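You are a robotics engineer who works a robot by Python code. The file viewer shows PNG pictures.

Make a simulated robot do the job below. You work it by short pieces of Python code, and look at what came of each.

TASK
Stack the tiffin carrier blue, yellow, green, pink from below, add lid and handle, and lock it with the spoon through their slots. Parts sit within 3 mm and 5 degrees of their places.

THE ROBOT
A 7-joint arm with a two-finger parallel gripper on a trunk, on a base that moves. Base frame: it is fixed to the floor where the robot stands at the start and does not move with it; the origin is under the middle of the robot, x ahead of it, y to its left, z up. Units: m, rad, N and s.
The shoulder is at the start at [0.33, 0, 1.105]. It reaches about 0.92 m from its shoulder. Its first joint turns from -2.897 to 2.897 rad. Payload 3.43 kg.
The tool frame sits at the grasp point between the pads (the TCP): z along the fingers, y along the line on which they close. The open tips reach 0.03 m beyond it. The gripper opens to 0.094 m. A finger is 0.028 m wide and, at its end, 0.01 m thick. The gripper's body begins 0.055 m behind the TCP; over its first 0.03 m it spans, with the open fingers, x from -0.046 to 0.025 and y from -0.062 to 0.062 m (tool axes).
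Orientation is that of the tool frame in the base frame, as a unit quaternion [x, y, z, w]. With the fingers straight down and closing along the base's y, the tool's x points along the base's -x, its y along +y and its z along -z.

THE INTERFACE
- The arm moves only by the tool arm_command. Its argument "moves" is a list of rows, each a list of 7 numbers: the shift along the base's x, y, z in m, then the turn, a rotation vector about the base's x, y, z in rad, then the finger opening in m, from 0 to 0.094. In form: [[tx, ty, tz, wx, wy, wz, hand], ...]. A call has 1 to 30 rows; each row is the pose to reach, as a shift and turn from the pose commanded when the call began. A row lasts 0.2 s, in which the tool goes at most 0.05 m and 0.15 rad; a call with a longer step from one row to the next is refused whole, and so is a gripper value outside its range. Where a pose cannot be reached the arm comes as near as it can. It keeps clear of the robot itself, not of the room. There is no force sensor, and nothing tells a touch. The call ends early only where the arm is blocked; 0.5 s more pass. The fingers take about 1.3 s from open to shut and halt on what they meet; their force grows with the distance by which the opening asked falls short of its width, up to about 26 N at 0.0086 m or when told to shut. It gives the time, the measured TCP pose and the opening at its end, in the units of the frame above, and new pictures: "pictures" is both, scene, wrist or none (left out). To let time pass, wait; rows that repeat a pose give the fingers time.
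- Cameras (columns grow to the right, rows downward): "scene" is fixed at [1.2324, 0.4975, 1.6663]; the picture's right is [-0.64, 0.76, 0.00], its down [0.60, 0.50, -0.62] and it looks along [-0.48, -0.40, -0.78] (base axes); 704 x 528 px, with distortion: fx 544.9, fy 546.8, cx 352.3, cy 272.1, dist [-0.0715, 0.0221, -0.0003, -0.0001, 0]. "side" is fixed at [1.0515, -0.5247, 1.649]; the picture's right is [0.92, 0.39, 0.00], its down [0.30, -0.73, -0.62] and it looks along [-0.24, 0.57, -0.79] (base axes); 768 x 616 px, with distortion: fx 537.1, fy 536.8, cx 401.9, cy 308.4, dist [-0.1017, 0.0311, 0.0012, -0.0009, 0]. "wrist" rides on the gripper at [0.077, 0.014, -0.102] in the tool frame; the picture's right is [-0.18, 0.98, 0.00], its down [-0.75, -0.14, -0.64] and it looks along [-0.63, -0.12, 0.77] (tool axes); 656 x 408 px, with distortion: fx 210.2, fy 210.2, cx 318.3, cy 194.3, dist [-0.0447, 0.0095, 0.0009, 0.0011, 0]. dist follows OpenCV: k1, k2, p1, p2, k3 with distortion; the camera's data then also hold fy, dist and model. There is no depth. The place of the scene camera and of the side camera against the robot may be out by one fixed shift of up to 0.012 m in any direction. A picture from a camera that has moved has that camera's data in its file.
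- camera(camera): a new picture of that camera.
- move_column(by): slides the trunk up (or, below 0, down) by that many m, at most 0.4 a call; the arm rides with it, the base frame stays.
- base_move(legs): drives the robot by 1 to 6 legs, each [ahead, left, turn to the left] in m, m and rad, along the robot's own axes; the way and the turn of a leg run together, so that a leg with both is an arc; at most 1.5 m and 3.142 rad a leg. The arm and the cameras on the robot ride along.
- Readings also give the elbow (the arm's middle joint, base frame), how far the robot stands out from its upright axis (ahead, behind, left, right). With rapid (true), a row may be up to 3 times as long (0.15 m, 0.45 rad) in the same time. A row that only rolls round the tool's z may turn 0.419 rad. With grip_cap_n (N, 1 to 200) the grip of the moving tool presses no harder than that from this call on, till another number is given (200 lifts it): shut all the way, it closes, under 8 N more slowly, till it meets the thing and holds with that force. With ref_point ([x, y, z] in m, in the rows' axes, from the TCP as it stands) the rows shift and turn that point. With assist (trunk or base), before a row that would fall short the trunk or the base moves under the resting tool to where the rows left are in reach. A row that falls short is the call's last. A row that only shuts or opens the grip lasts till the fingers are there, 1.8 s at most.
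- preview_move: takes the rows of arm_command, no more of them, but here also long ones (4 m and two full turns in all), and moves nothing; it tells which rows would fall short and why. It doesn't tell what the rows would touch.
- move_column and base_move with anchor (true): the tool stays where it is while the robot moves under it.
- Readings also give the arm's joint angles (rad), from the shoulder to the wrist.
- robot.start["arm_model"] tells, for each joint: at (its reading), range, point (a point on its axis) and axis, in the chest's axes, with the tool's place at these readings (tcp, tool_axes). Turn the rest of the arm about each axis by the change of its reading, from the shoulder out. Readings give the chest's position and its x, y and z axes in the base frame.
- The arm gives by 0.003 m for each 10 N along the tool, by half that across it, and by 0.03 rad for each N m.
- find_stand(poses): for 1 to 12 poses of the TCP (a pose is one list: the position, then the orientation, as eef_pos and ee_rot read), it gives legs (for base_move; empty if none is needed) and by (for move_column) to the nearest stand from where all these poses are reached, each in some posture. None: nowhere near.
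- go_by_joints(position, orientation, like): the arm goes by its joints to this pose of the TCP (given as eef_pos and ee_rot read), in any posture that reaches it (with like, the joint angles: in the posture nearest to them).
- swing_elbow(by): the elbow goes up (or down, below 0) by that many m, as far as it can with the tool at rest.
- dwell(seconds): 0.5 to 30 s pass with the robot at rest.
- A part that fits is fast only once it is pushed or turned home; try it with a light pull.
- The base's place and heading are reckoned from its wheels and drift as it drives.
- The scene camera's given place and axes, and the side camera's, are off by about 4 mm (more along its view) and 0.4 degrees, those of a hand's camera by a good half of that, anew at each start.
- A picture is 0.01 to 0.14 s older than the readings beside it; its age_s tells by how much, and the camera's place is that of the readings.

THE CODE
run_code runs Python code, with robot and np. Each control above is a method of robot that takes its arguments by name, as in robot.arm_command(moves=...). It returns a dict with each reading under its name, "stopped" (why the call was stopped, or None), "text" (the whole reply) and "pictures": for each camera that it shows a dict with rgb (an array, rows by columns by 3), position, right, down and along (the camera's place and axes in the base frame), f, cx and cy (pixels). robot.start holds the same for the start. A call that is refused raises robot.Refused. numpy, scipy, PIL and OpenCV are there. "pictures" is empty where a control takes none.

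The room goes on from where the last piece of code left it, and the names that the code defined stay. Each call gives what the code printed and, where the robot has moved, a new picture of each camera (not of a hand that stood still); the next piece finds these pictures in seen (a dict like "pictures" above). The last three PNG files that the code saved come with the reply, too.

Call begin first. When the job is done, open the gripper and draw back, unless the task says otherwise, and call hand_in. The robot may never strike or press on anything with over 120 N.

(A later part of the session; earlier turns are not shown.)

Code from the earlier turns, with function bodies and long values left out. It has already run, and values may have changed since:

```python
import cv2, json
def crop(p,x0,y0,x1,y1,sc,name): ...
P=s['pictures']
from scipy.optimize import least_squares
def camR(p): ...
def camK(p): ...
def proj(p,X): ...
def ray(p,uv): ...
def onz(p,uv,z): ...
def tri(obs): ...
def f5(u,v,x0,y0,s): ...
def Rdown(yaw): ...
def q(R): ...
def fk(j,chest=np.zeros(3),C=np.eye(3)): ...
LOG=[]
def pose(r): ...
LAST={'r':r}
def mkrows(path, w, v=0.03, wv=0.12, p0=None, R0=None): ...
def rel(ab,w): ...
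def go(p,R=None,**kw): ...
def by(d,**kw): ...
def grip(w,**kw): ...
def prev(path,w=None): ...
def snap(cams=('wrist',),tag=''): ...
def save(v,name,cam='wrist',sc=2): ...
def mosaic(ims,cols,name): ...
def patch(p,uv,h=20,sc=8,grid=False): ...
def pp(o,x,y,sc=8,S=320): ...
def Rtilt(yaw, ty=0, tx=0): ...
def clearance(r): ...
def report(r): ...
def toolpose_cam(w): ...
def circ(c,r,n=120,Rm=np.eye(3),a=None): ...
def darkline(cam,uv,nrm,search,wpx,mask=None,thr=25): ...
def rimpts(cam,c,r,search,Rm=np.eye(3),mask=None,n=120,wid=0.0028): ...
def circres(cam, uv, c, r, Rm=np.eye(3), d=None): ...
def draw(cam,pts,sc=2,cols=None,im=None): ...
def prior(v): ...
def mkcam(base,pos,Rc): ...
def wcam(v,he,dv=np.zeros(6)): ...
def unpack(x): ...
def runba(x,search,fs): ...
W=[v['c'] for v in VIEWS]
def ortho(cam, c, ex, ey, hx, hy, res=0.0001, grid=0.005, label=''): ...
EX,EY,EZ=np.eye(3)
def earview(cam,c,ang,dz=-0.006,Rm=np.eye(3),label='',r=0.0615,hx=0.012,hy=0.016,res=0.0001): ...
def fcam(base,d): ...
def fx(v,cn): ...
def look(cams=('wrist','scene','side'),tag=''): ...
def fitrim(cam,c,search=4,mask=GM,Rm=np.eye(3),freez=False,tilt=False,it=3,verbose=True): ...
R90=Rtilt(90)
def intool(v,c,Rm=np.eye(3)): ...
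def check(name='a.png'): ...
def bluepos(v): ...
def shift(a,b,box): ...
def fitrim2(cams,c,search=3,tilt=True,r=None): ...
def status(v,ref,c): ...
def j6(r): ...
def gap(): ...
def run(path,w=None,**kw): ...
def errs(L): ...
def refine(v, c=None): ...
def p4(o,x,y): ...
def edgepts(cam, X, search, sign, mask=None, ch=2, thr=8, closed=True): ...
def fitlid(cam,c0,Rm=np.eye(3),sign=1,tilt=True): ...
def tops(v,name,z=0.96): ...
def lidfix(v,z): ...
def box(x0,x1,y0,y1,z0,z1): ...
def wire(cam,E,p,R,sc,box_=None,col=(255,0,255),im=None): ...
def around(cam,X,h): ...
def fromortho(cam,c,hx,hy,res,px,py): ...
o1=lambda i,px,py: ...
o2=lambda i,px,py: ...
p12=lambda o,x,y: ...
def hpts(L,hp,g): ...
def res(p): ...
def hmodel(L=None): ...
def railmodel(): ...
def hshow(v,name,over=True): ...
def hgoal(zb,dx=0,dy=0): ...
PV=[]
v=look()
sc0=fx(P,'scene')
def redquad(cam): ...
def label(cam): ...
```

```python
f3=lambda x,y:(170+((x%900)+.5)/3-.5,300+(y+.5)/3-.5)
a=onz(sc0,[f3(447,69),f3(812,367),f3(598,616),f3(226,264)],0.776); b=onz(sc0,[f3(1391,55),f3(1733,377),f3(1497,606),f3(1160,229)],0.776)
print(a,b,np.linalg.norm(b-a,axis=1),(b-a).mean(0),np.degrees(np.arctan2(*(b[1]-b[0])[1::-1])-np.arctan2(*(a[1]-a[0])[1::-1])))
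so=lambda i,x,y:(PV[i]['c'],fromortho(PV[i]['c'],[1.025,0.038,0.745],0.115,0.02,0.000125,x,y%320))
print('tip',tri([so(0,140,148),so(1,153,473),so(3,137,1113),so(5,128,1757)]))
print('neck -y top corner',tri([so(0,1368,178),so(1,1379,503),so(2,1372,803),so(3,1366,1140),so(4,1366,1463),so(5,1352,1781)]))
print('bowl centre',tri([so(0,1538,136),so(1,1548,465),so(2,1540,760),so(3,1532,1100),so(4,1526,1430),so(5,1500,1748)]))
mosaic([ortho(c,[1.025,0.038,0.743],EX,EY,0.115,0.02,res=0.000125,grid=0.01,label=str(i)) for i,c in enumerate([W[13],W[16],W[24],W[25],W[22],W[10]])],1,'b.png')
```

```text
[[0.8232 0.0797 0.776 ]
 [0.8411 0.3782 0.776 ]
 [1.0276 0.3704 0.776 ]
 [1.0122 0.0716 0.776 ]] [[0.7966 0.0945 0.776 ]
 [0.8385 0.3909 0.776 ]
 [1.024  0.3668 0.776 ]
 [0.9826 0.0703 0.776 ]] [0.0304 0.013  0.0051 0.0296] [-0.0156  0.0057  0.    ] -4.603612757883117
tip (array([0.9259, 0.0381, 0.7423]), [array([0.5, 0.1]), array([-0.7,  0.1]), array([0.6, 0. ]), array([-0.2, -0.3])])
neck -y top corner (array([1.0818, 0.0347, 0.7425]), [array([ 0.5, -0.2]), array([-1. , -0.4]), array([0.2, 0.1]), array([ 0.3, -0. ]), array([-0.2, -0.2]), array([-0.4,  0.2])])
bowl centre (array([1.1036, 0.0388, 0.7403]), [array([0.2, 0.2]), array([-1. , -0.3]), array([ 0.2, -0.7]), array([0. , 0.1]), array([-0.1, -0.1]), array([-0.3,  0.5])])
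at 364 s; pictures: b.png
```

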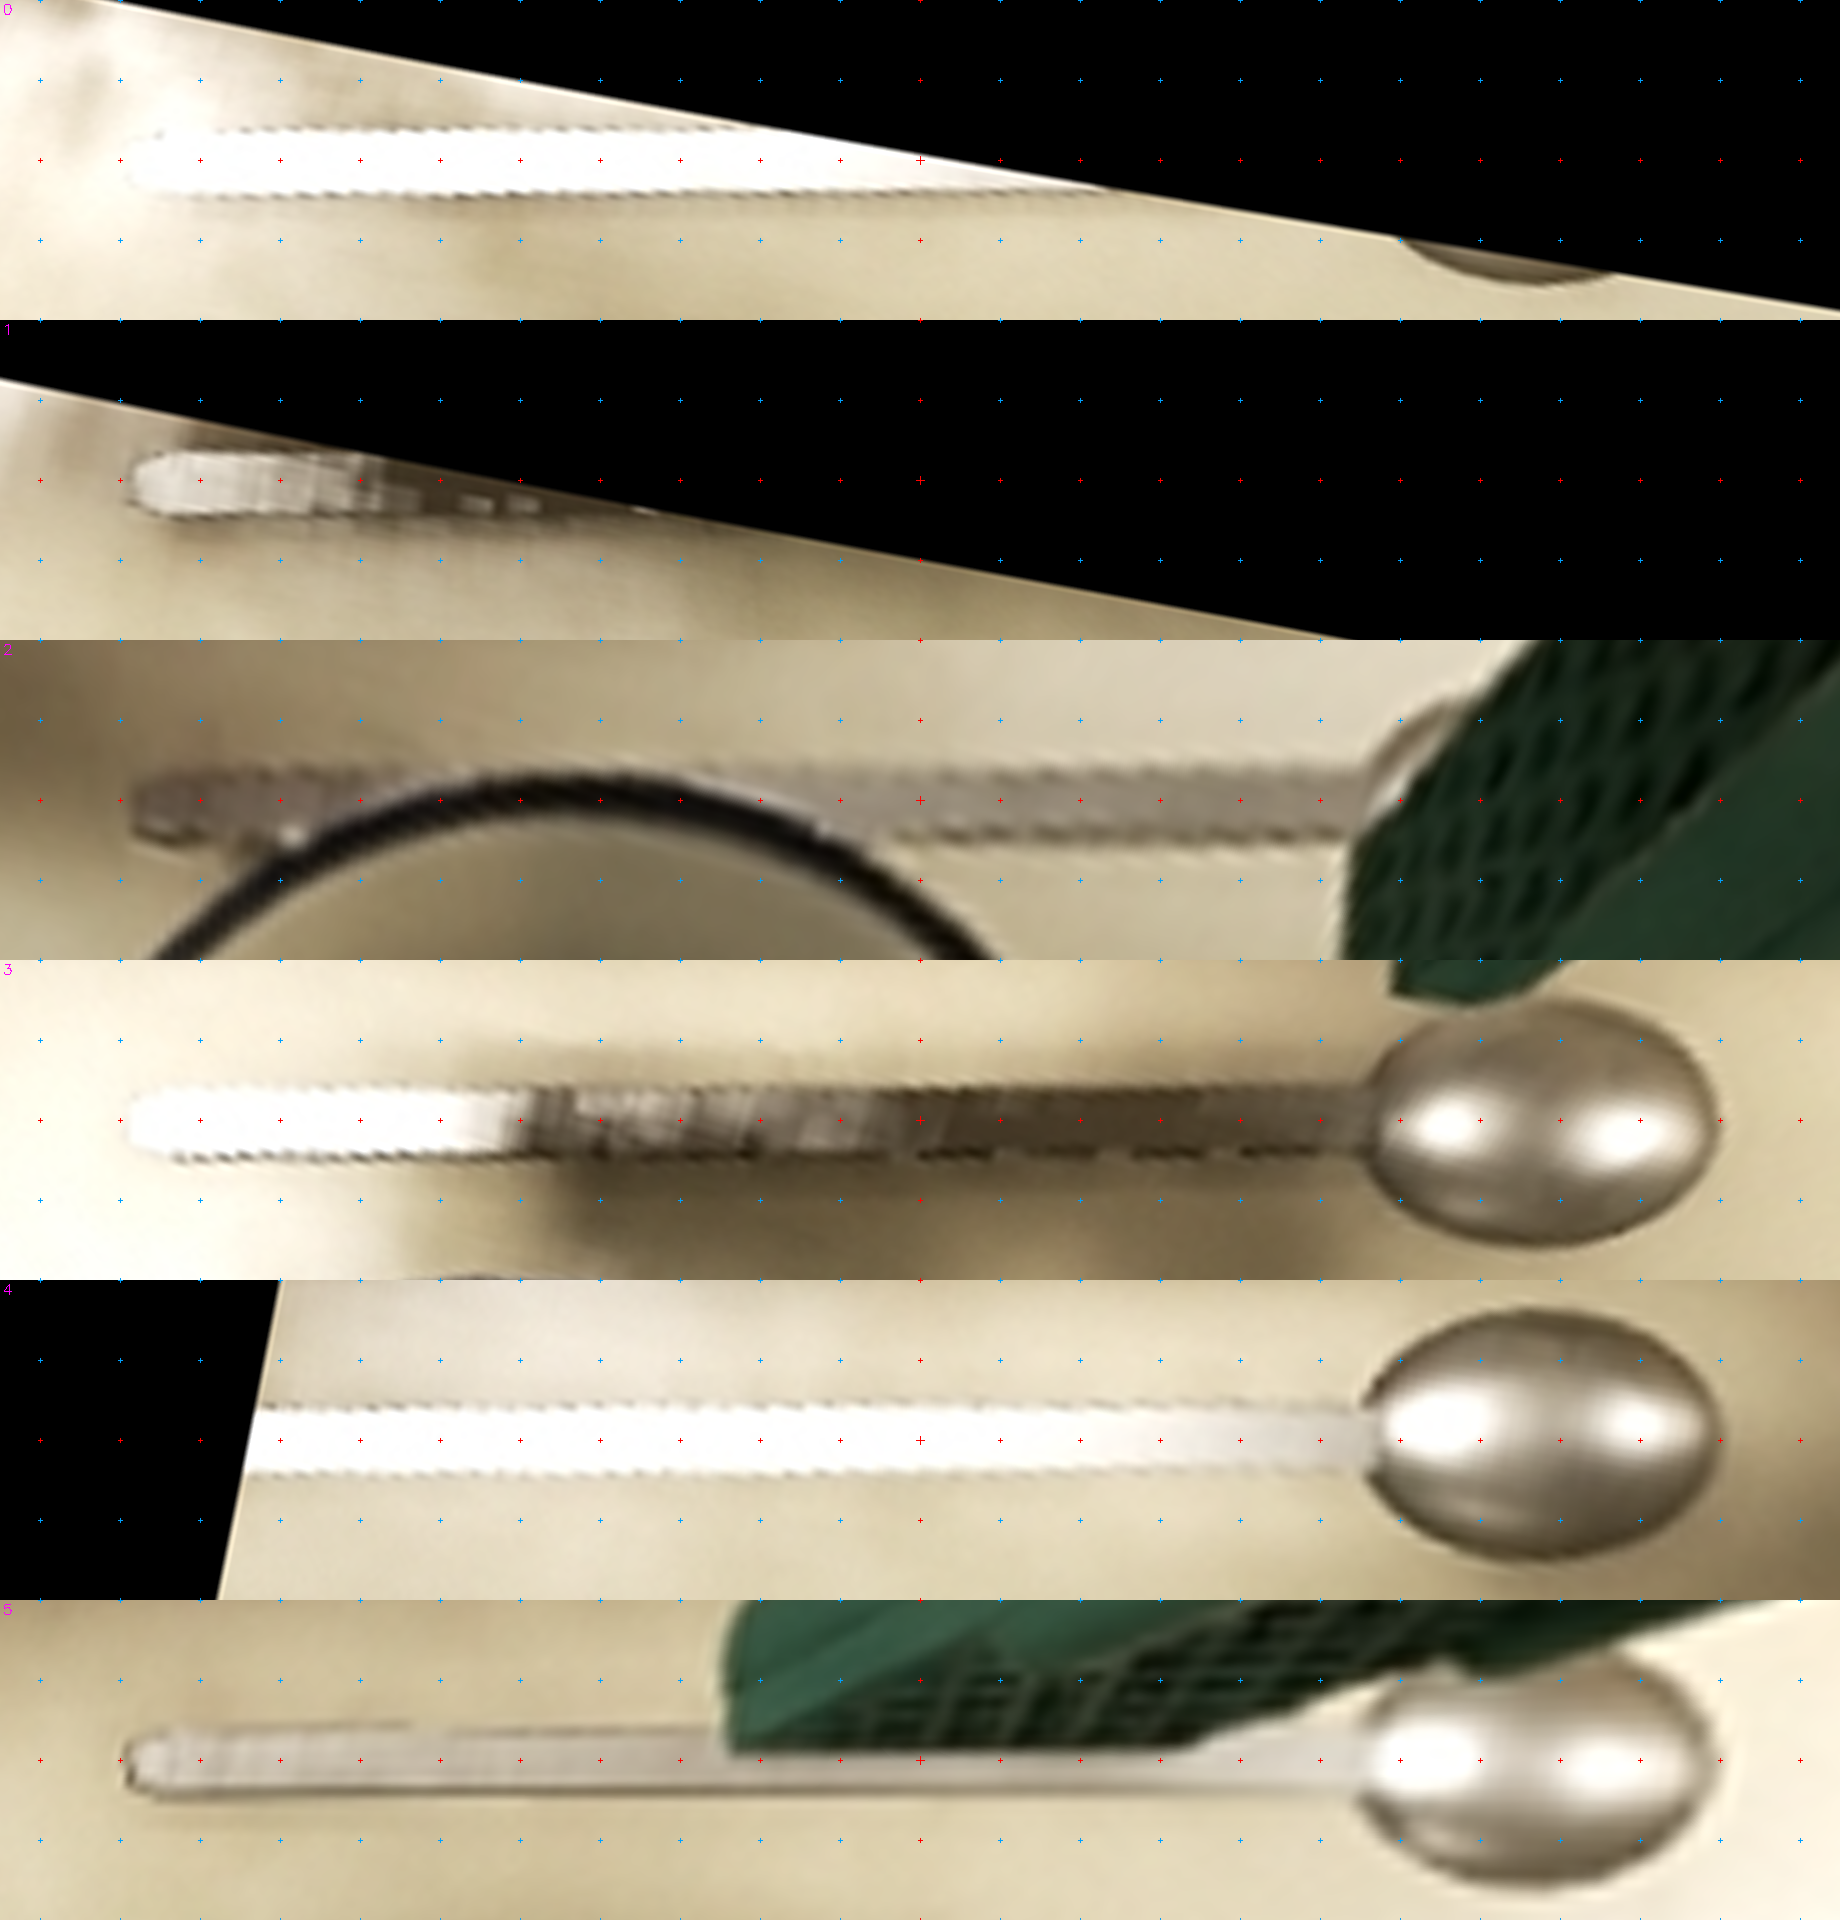

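```python
vv=PV[1]; tc=vv['tc']
mosaic([ortho(tc,[0,-0.047,0.012],EX,-EZ,0.025,0.025,res=0.0001,grid=0.005,label='left pad'),ortho(tc,[0,0.047,0.012],EX,-EZ,0.025,0.025,res=0.0001,grid=0.005,label='right pad')],2,'a.png')
mosaic([patch(PV[2]['wrist'],(366,96),40,10),patch(PV[1]['wrist'],(370,99),40,10)],2,'b.png')
RS=Rtilt(180.2,18)
def tcp_for_corner(c,R): return np.array(c)-R@np.array([0.014,0,0.03])
RI=Rtilt(90,18)
prev([(tcp_for_corner([1.063,0.0384,0.80],RS),RS),(tcp_for_corner([1.063,0.0384,0.738],RS),RS),(tcp_for_corner([1.0,0.0,0.9],RS),RS),(tcp_for_corner([0.85,0.05,0.99],RI),RI),(tcp_for_corner([0.639,0.12,0.987],RI),RI),(tcp_for_corner([0.639,0.29,0.987],RI),RI)])
```

```text
would fall short: row 5 (row 5: joint 4 at its end (1 is at the shoulder); short by 0.047 m and 0.0 rad; another posture of the arm reaches the last pose; with assist the robot looks for a place from which the rows are in reach)
at 364 s; pictures: scene, wrist, side, a.png, b.png
```

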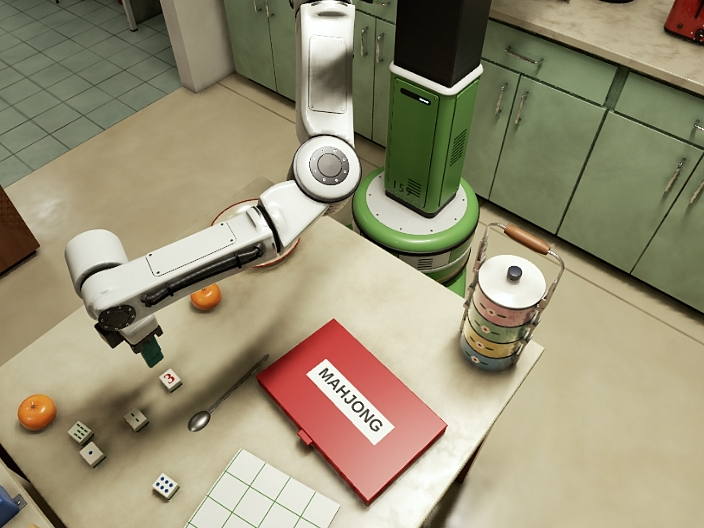

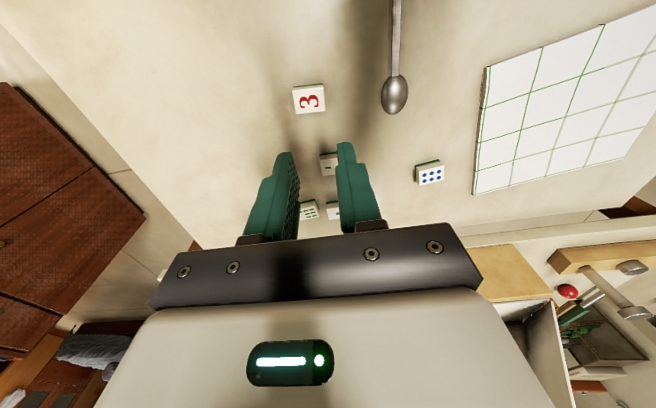

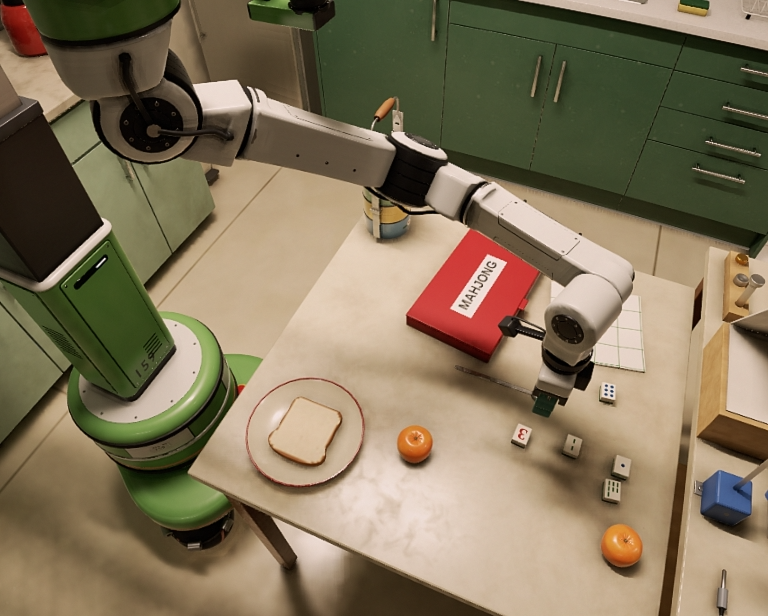

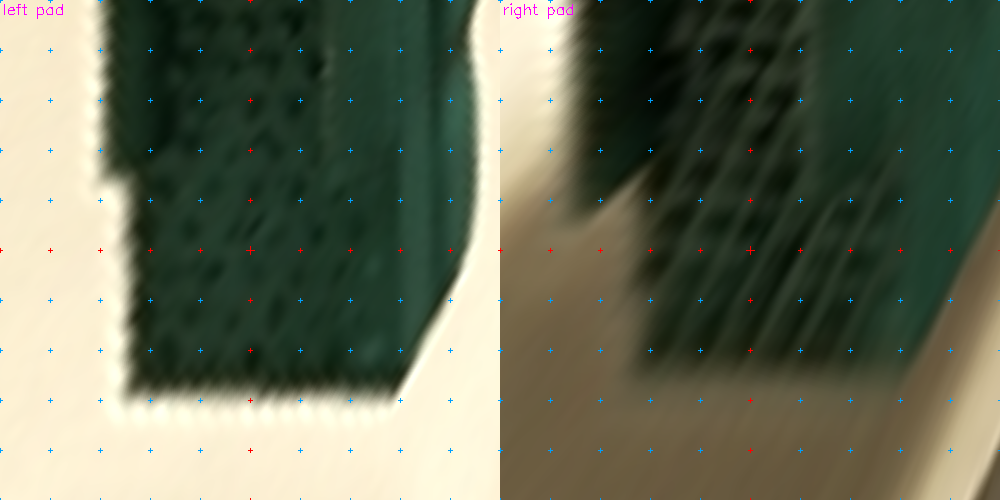

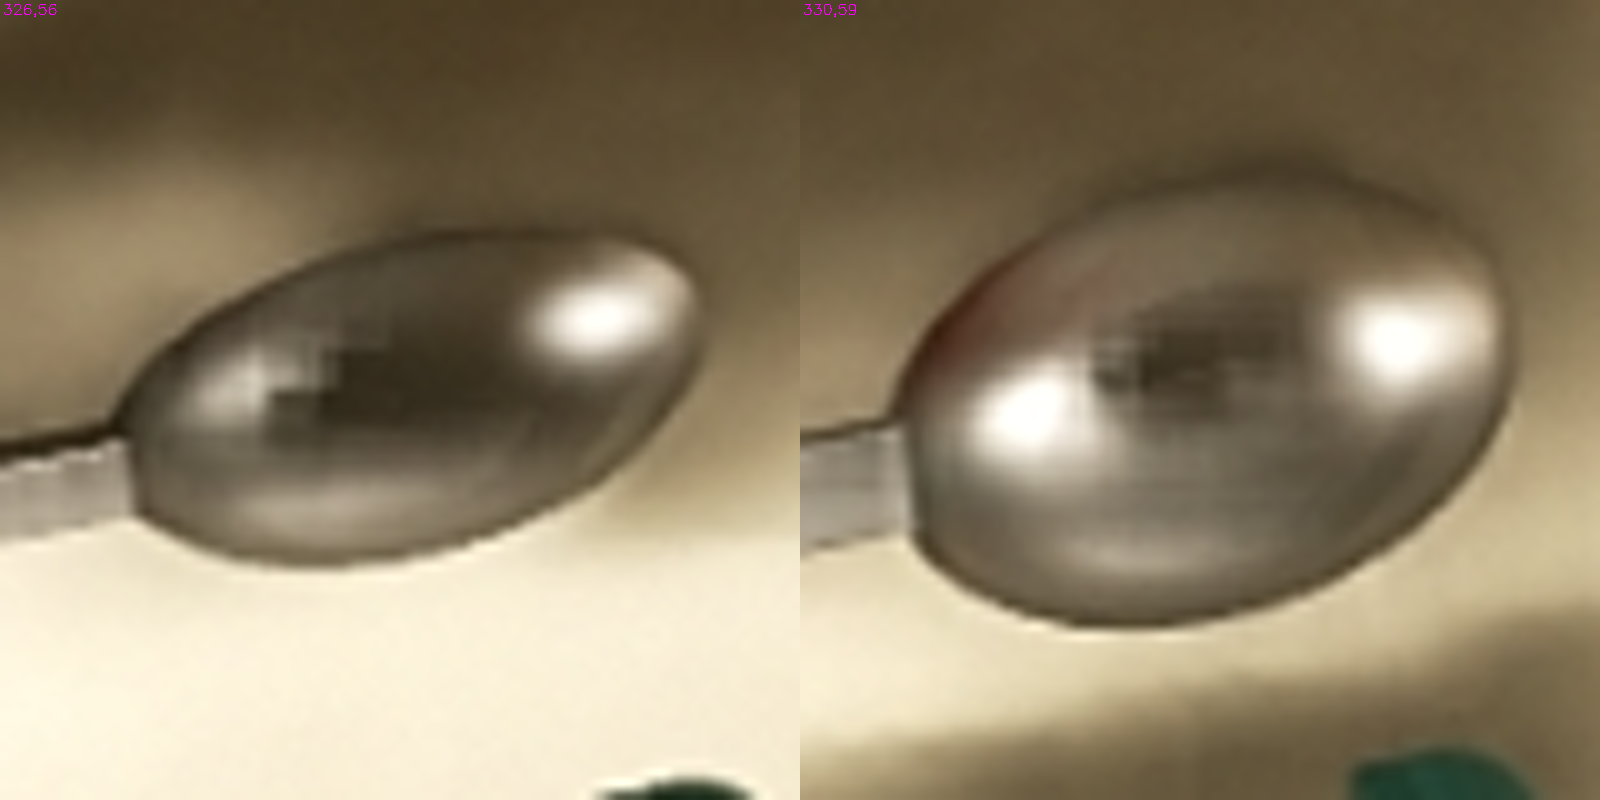

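```python
go([0.95,0.03,1.0],Rtilt(135,10))
r=robot.move_column(by=0.085,anchor=True); LAST['r']=r; report(r); print(r['trunk travel left (down, up)'])
prev([(tcp_for_corner([0.85,0.10,0.987],RI),RI),(tcp_for_corner([0.639,0.135,0.987],RI),RI),(tcp_for_corner([0.639,0.29,0.987],RI),RI)])
```

```text
t 366.2 tcp [0.9486 0.0298 1.0008] err [-1.4 -0.2  0.8] [-0.07 -0.03 -0.2 ] w 0.03 elb [0.71 0.2  1.23] chz 1.32 J [-1.26  1.31  1.65  1.8  -1.26 -1.72  0.24] clr 0.206 
t 368.2 tcp [0.9499 0.0303 1.0006] err [-0.1  0.3  0.6] [-0.12 -0.13 -0.21] w 0.03 elb [0.7  0.19 1.27] chz 1.4107 J [-1.25  1.2   1.77  1.69 -1.12 -1.6   0.29] clr 0.251 
[-0.603, 0.007]
every row is in reach
at 368 s; pictures: scene, wrist, side
```

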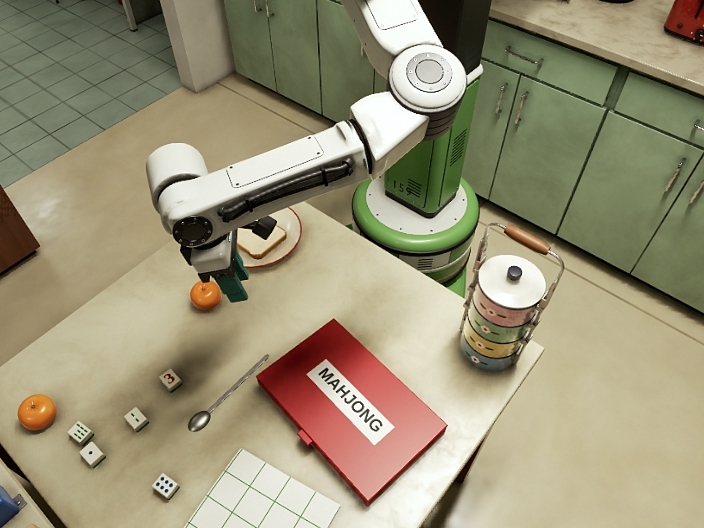

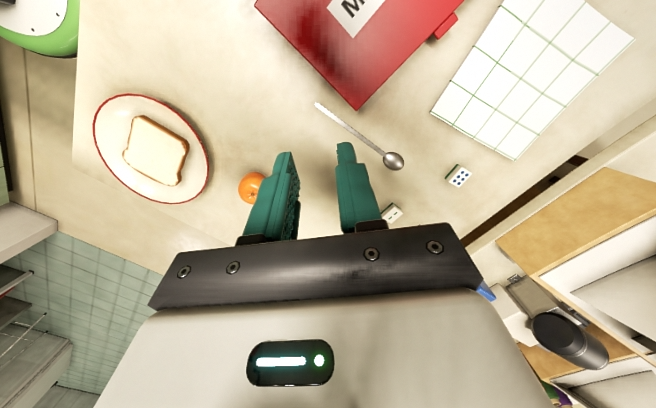

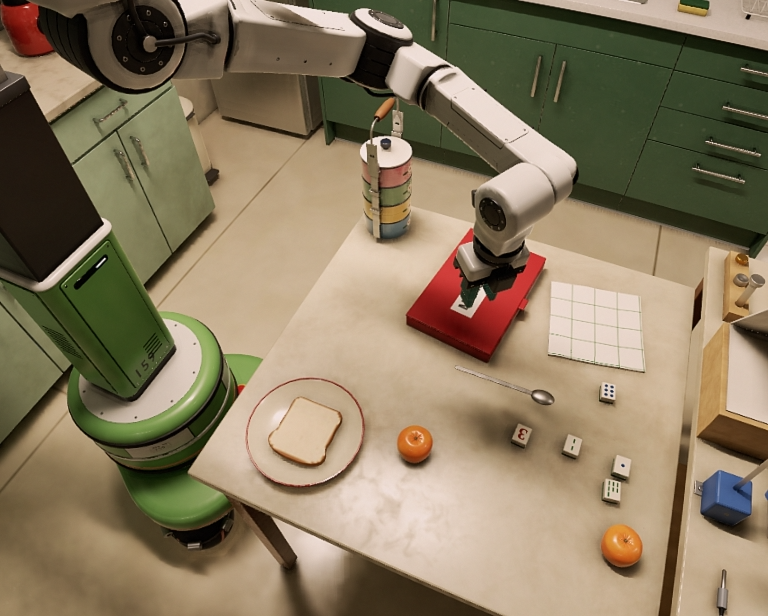

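```python
run([(tcp_for_corner([0.85,0.10,0.987],RI),RI)])
run([(tcp_for_corner([0.639,0.135,0.987],RI),RI)]); DR=[look()]
for y in (0.22,0.24,0.26):
    go(tcp_for_corner([0.639,y,0.987],RI),RI,v=0.015); DR.append(look())
mosaic([cv2.resize(DR[0]['scene']['rgb'][100:340,330:600],None,fx=3,fy=3),cv2.resize(DR[0]['side']['rgb'][0:240,250:520],None,fx=3,fy=3)],2,'a.png')
mosaic([ortho(v['c'],[0.6387,0.2894,0.985],EX,EZ,0.02,0.035,label=str(i)) for i,v in enumerate(DR[1:])]+[ortho(DR[0]['sidec'],[0.6387,0.2894,0.985],EX,EZ,0.02,0.035,label='side')],4,'b.png')
```

```text
t 370.6 tcp [0.8485 0.0774 1.011 ] err [-1.5 -0.  -0.2] [-0.35 -0.08 -0.01] w 0.03 elb [0.63 0.23 1.33] chz 1.4107 J [-1.48  1.41  2.02  2.07 -0.96 -1.46  0.84] clr 0.273 
t 373.1 tcp [0.6381 0.112  1.0134] err [-0.9 -0.4  2.2] [-0.51 -0.05 -0.17] w 0.03 elb [0.43 0.22 1.41] chz 1.4107 J [-2.    1.64  2.35  2.44 -0.7  -1.23  0.88] clr 0.281 
t 375.2 tcp [0.6393 0.1968 1.0122] err [ 0.3 -0.6  1. ] [-0.51 -0.08 -0.01] w 0.03 elb [0.41 0.21 1.44] chz 1.4067 J [-2.06  1.73  2.3   2.22 -0.86 -1.    1.14] clr 0.222 
t 376.1 tcp [0.6382 0.2169 1.0119] err [-0.8 -0.5  0.7] [-0.51 -0.05 -0.17] w 0.03 elb [0.41 0.21 1.45] chz 1.4067 J [-2.05  1.75  2.31  2.15 -0.9  -0.94  1.2 ] clr 0.208 
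t 376.8 tcp [0.6388 0.2374 1.0122] err [-0.2 -0.   1. ] [-0.51 -0.05 -0.17] w 0.03 elb [0.41 0.21 1.45] chz 1.4034 J [-2.07  1.75  2.29  2.1  -0.95 -0.92  1.28] clr 0.195
at 377 s; pictures: scene, wrist, side, a.png, b.png
```

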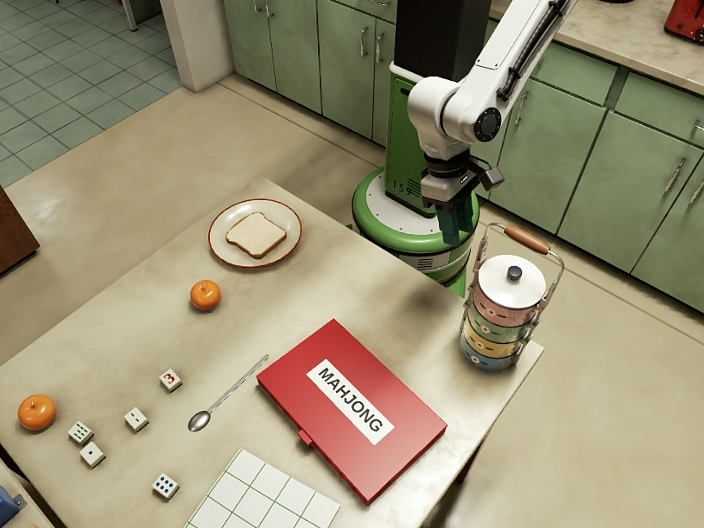

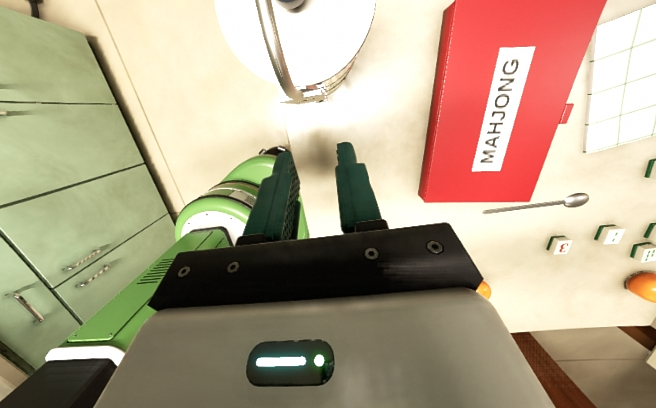

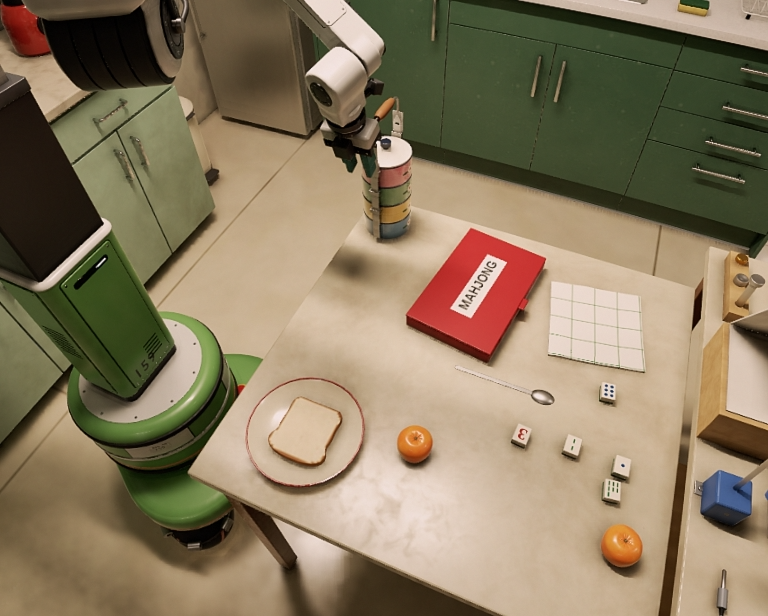

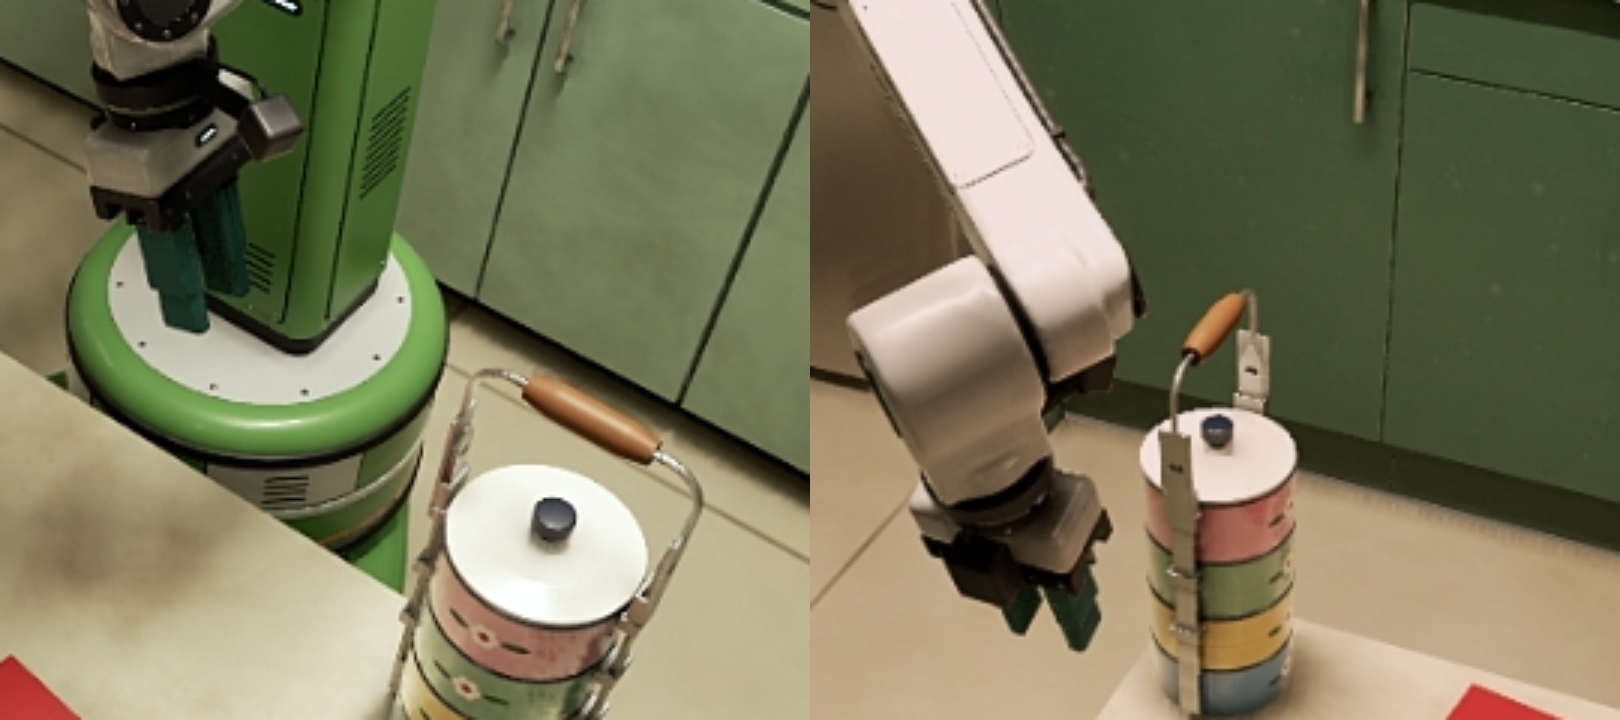

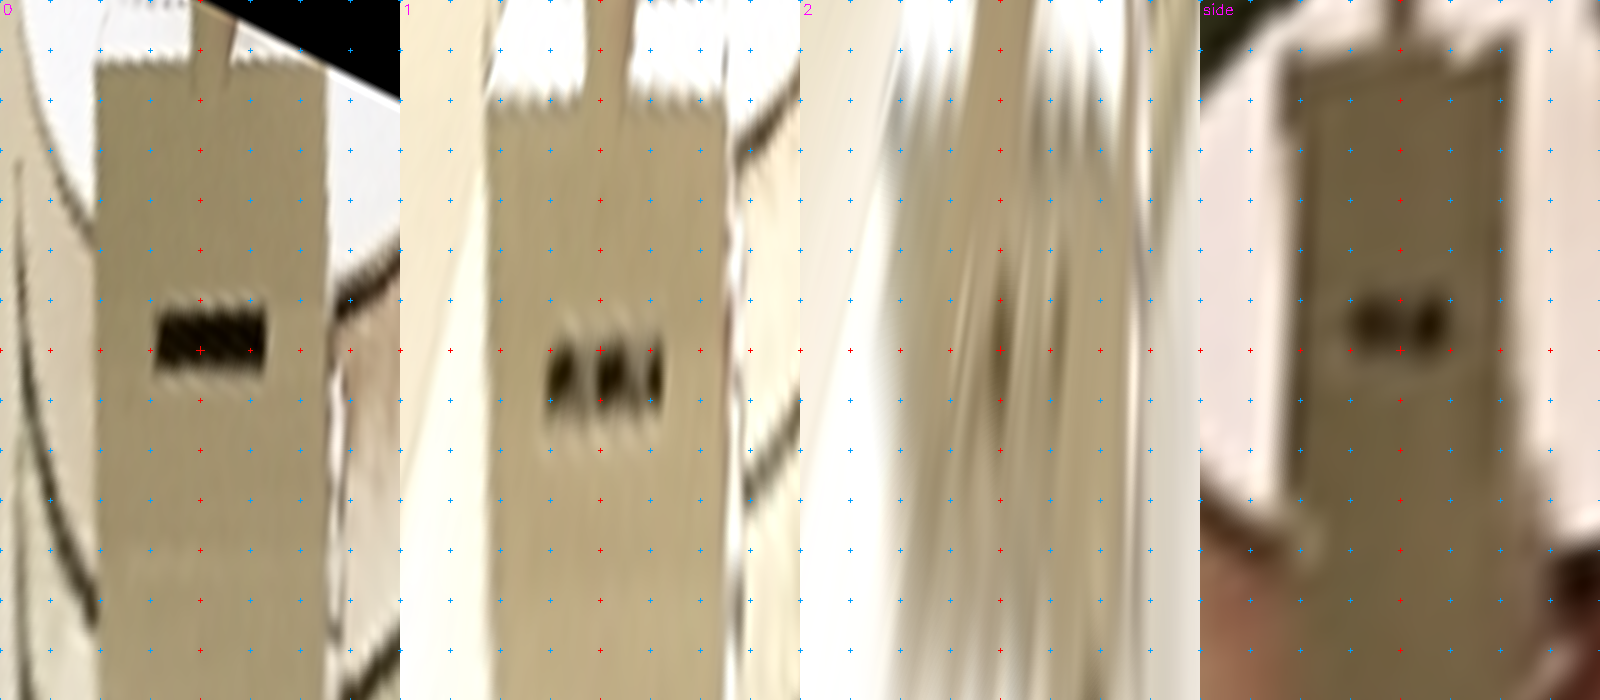

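```python
run([(tcp_for_corner([0.639,0.135,0.987],RI),RI),(tcp_for_corner([0.85,0.10,0.987],RI),RI),([0.97,0.03,1.0],Rtilt(135,10))])
r=robot.move_column(by=-0.11,anchor=True); LAST['r']=r; report(r)
n0=len(LOG)
run([(tcp_for_corner([1.0625,0.0384,0.85],RS),RS)],w=0.02)
SPV=[]
for z in (0.79,0.765,0.752):
    go(tcp_for_corner([1.0625,0.0384,z],RS),RS,v=0.012); SPV.append(look())
mosaic([ortho(v['c'],[1.05,0.038,0.743],EX,EY,0.075,0.02,res=0.000125,grid=0.01,label=str(i)) for i,v in enumerate(SPV)],1,'a.png')
```

```text
t 382.5 tcp [0.9679 0.0278 1.0004] err [-2.1 -2.2  0.4] [-0.41 -0.26 -0.09] w 0.03 elb [0.71 0.17 1.24] chz 1.4032 J [-1.23  1.12  1.66  1.64 -1.06 -1.67  0.35] clr 0.235 
t 384.7 tcp [0.9682 0.0293 1.0012] err [-1.8 -0.7  1.2] [-0.42 -0.26 -0.19] w 0.03 elb [0.72 0.19 1.19] chz 1.2999 J [-1.22  1.26  1.53  1.75 -1.22 -1.82  0.29] clr 0.188 
t 387.0 tcp [1.0823 0.0387 0.8746] err [-2.8  0.2  0.4] [-0.08 -0.17  0.04] w 0.02 elb [0.83 0.09 1.16] chz 1.298 J [-0.79  1.18  1.53  0.83 -1.27 -1.64 -0.07] clr 0.298 
t 388.9 tcp [1.0845 0.0377 0.8143] err [-0.6 -0.8  0.1] [-0.08 -0.28  0.04] w 0.02 elb [0.84 0.06 1.13] chz 1.298 J [-0.71  1.1   1.51  0.63 -1.23 -1.54  0.03] clr 0.317 
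t 390.1 tcp [1.0833 0.0388 0.7897] err [-1.8  0.3  0.5] [-0.09 -0.28 -0.07] w 0.02 elb [0.85 0.04 1.12] chz 1.298 J [-0.66  1.07  1.49  0.52 -1.22 -1.49  0.08] clr 0.331 
t 391.4 tcp [1.0833 0.04   0.7778] err [-1.8  1.5  1.6] [-0.08 -0.28  0.04] w 0.02 elb [0.85 0.03 1.12] chz 1.298 J [-0.62  1.06  1.48  0.45 -1.21 -1.46  0.12] clr 0.341
at 391 s; pictures: scene, wrist, side, a.png
```

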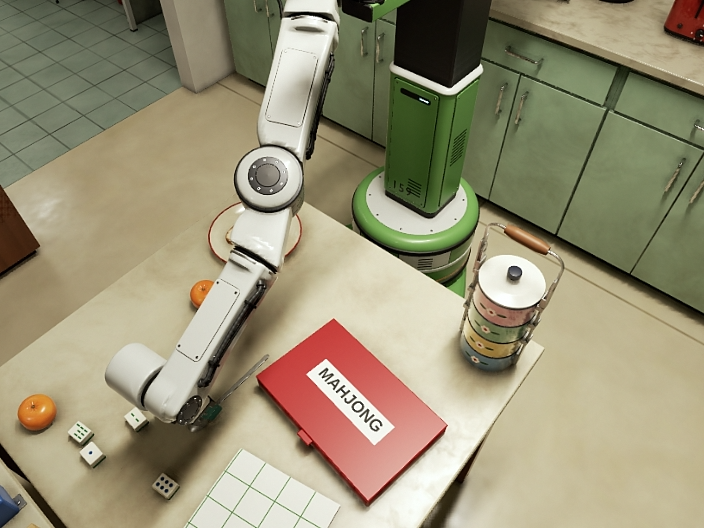

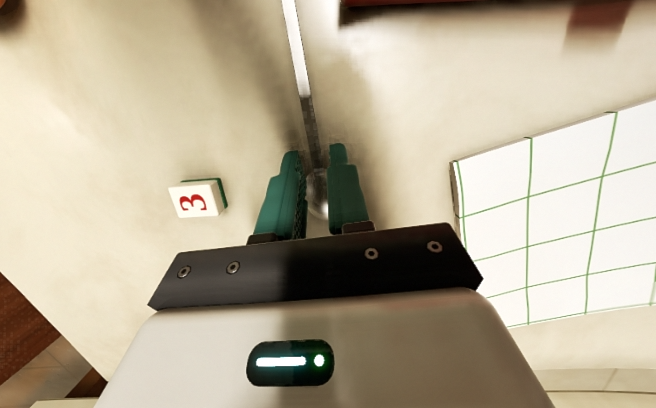

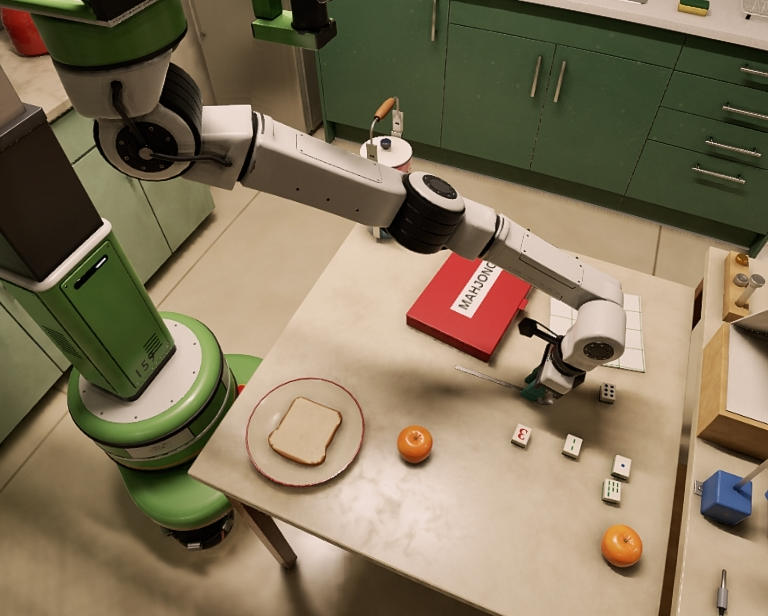

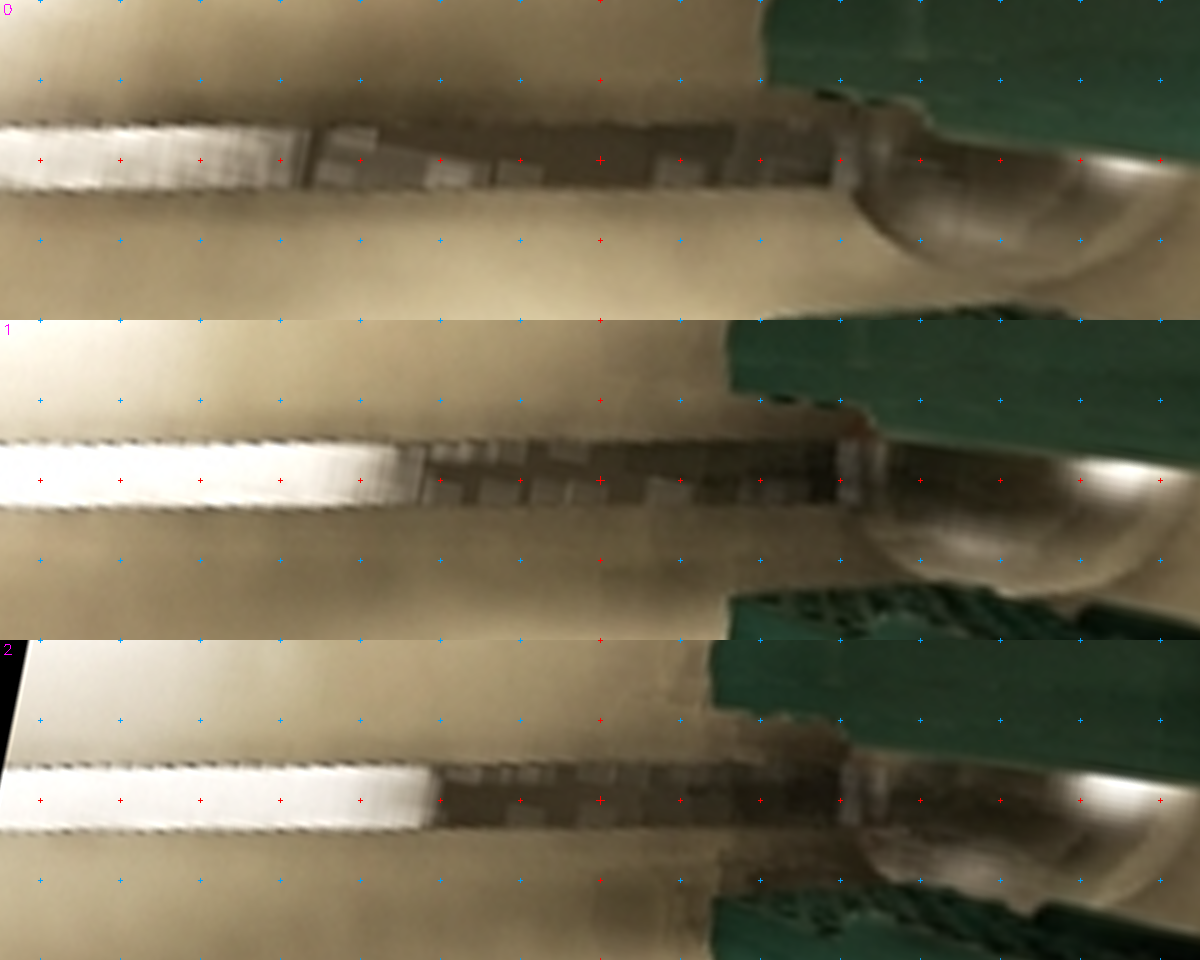

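```python
def track(a,b,uv,h=12,s_=14):
    A_=a['wrist']['rgb'][...,2].astype(np.float32); B_=b['wrist']['rgb'][...,2].astype(np.float32)
    T=cv2.getRectSubPix(A_,(2*h+1,2*h+1),tuple(map(float,uv))); S=cv2.getRectSubPix(B_,(2*(h+s_)+1,)*2,tuple(map(float,uv)))
    m=cv2.matchTemplate(S,T,cv2.TM_CCOEFF_NORMED); _,mx,_,(i,j)=cv2.minMaxLoc(m)
    M=np.array([[1,0,i],[0,1,j]],np.float32); cc,M=cv2.findTransformECC(T,S,M,cv2.MOTION_TRANSLATION,(3,60,1e-5),None,3)
    return np.array(uv)+M[:,2]-s_
ref=SPV[-1]; F=[np.array([193.,201]),np.array([528.,204]),np.array([528.,245])]
FX=[onz(ref['c'],F[0],0.757),onz(ref['c'],F[1],0.744),onz(ref['c'],F[2],0.744)]
def height(v,last,F):
    F=[track(last,v,f) for f in F]
    def res(d):
        c=mkcam(ref['c'],ref['c']['position']+d,camR(ref['c']).T); return (proj(c,FX)-F).ravel()
    return least_squares(res,np.zeros(3),x_scale=1e-3).x,F
last=ref
for z in (0.748,0.745,0.743,0.742,0.741):
    go(tcp_for_corner([1.0633,0.0382,z],RS),RS,v=0.002); v=look(('wrist',)); d,F=height(v,last,F); last=v
    print('   cmd %.4f'%z,'moved mm',np.round(d*1e3,2),'commanded',round((z-0.752)*1e3,1))
```

```text
t 392.8 tcp [1.0856 0.0374 0.7742] err [-0.3 -0.9  2. ] [-0.09 -0.28 -0.07] w 0.02 elb [0.85 0.02 1.12] chz 1.298 J [-0.6   1.06  1.46  0.41 -1.21 -1.45  0.13] clr 0.348 
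   cmd 0.7480 moved mm [ 1.41 -0.46 -3.51] commanded -4.0
t 393.3 tcp [1.0849 0.0377 0.7732] err [-1.  -0.6  4. ] [ 0.02 -0.51 -0.09] w 0.02 elb [0.85 0.02 1.12] chz 1.2982 J [-0.59  1.06  1.46  0.39 -1.21 -1.44  0.14] clr 0.350 
   cmd 0.7450 moved mm [ 1.96 -0.46 -4.71] commanded -7.0
t 394.0 tcp [1.0854 0.0384 0.7726] err [-0.5  0.1  5.4] [-0.08 -0.64  0.04] w 0.02 elb [0.85 0.02 1.12] chz 1.2983 J [-0.58  1.06  1.46  0.38 -1.21 -1.44  0.15] clr 0.353 
   cmd 0.7430 moved mm [ 2.97 -0.49 -4.64] commanded -9.0
t 394.7 tcp [1.0858 0.039  0.7722] err [-0.1  0.7  6. ] [-0.08 -0.64  0.04] w 0.0201 elb [0.85 0.02 1.12] chz 1.2982 J [-0.58  1.06  1.45  0.37 -1.22 -1.44  0.15] clr 0.354 
   cmd 0.7420 moved mm [ 3.68 -0.33 -4.67] commanded -10.0
t 395.1 tcp [1.0858 0.039  0.7722] err [-0.1  0.7  7. ] [-0.08 -0.64  0.04] w 0.0201 elb [0.86 0.02 1.12] chz 1.2983 J [-0.57  1.06  1.45  0.36 -1.22 -1.44  0.16] clr 0.355 
   cmd 0.7410 moved mm [ 3.66 -0.33 -4.68] commanded -11.0
at 395 s; pictures: scene, wrist, side
```

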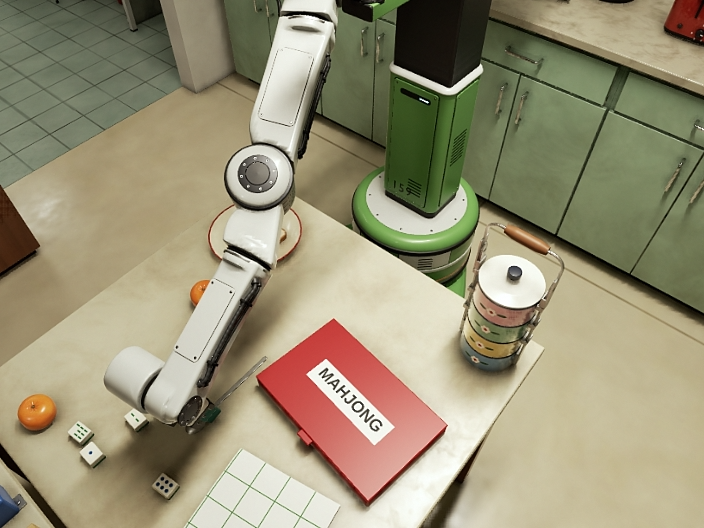

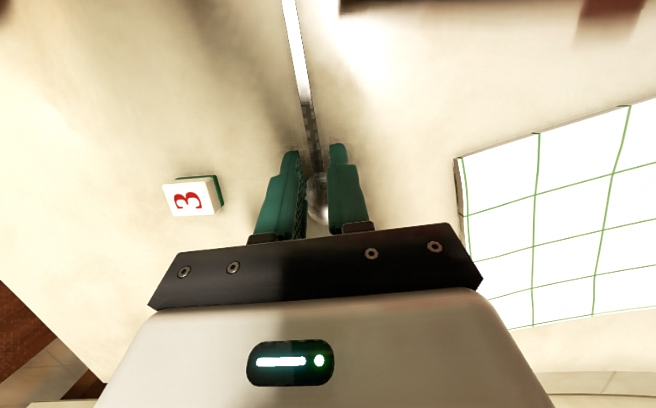

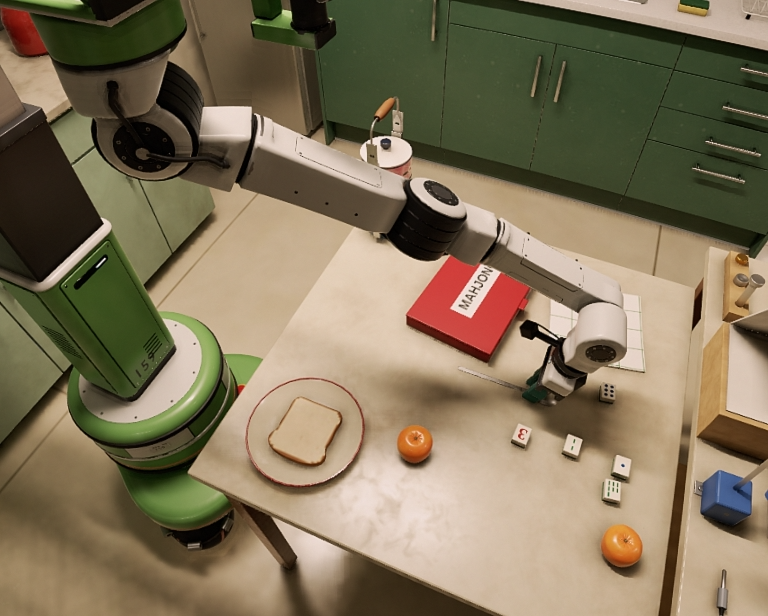

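```python
go(tcp_for_corner([1.0633,0.0382,0.76],RS),RS,v=0.005); v1=look()
go(tcp_for_corner([1.0633,0.0382,0.80],RS),RS,v=0.015); v2=look()
go([1.05,0.038,0.83],Rtilt(180)); v3=look()
mosaic([ortho(v['c'],[1.03,0.038,0.7425],EX,EY,0.115,0.02,res=0.000125,grid=0.01,label=str(i)) for i,v in enumerate((v1,v2,v3))],1,'a.png')
def rear(c,R): return np.array(c)-R@np.array([-0.014,0,0.03])
for th in (35,45,55):
    R_=Rtilt(90,th)
    for nm,pk,yw in (('A',[0.73,0.03,0.741],90),('B',[0.80,-0.03,0.741],110),('C',[0.93,-0.03,0.741],150)):
        Rp=Rtilt(yw,th); print(th,nm,end=' ')
        prev([(rear(np.add(pk,[0,0,0.12]),Rtilt(yw)),Rtilt(yw)),(rear(np.add(pk,[0,0,0.1]),Rp),Rp),(rear(pk,Rp),Rp)])
```

```text
t 396.5 tcp [1.0856 0.0385 0.7867] err [-0.3  0.2  2.5] [ 0.02 -0.39 -0.09] w 0.0202 elb [0.85 0.04 1.12] chz 1.2971 J [-0.64  1.06  1.47  0.49 -1.2  -1.48  0.1 ] clr 0.337 
t 397.9 tcp [1.0845 0.0376 0.8273] err [-1.4 -0.7  3.1] [-0.08 -0.51  0.04] w 0.0202 elb [0.84 0.06 1.14] chz 1.2967 J [-0.73  1.13  1.55  0.68 -1.26 -1.55  0.  ] clr 0.314 
t 399.5 tcp [1.048  0.0388 0.8316] err [-2.   0.8  1.6] [-0.11 -0.23 -0.11] w 0.0202 elb [0.74 0.14 1.12] chz 1.2967 J [-1.1   1.07  1.63  1.27 -1.1  -1.37 -0.23] clr 0.193 
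35 A every row is in reach
35 B every row is in reach
35 C every row is in reach
45 A every row is in reach
45 B every row is in reach
45 C every row is in reach
55 A every row is in reach
55 B every row is in reach
55 C every row is in reach
at 399 s; pictures: scene, wrist, side, a.png
```

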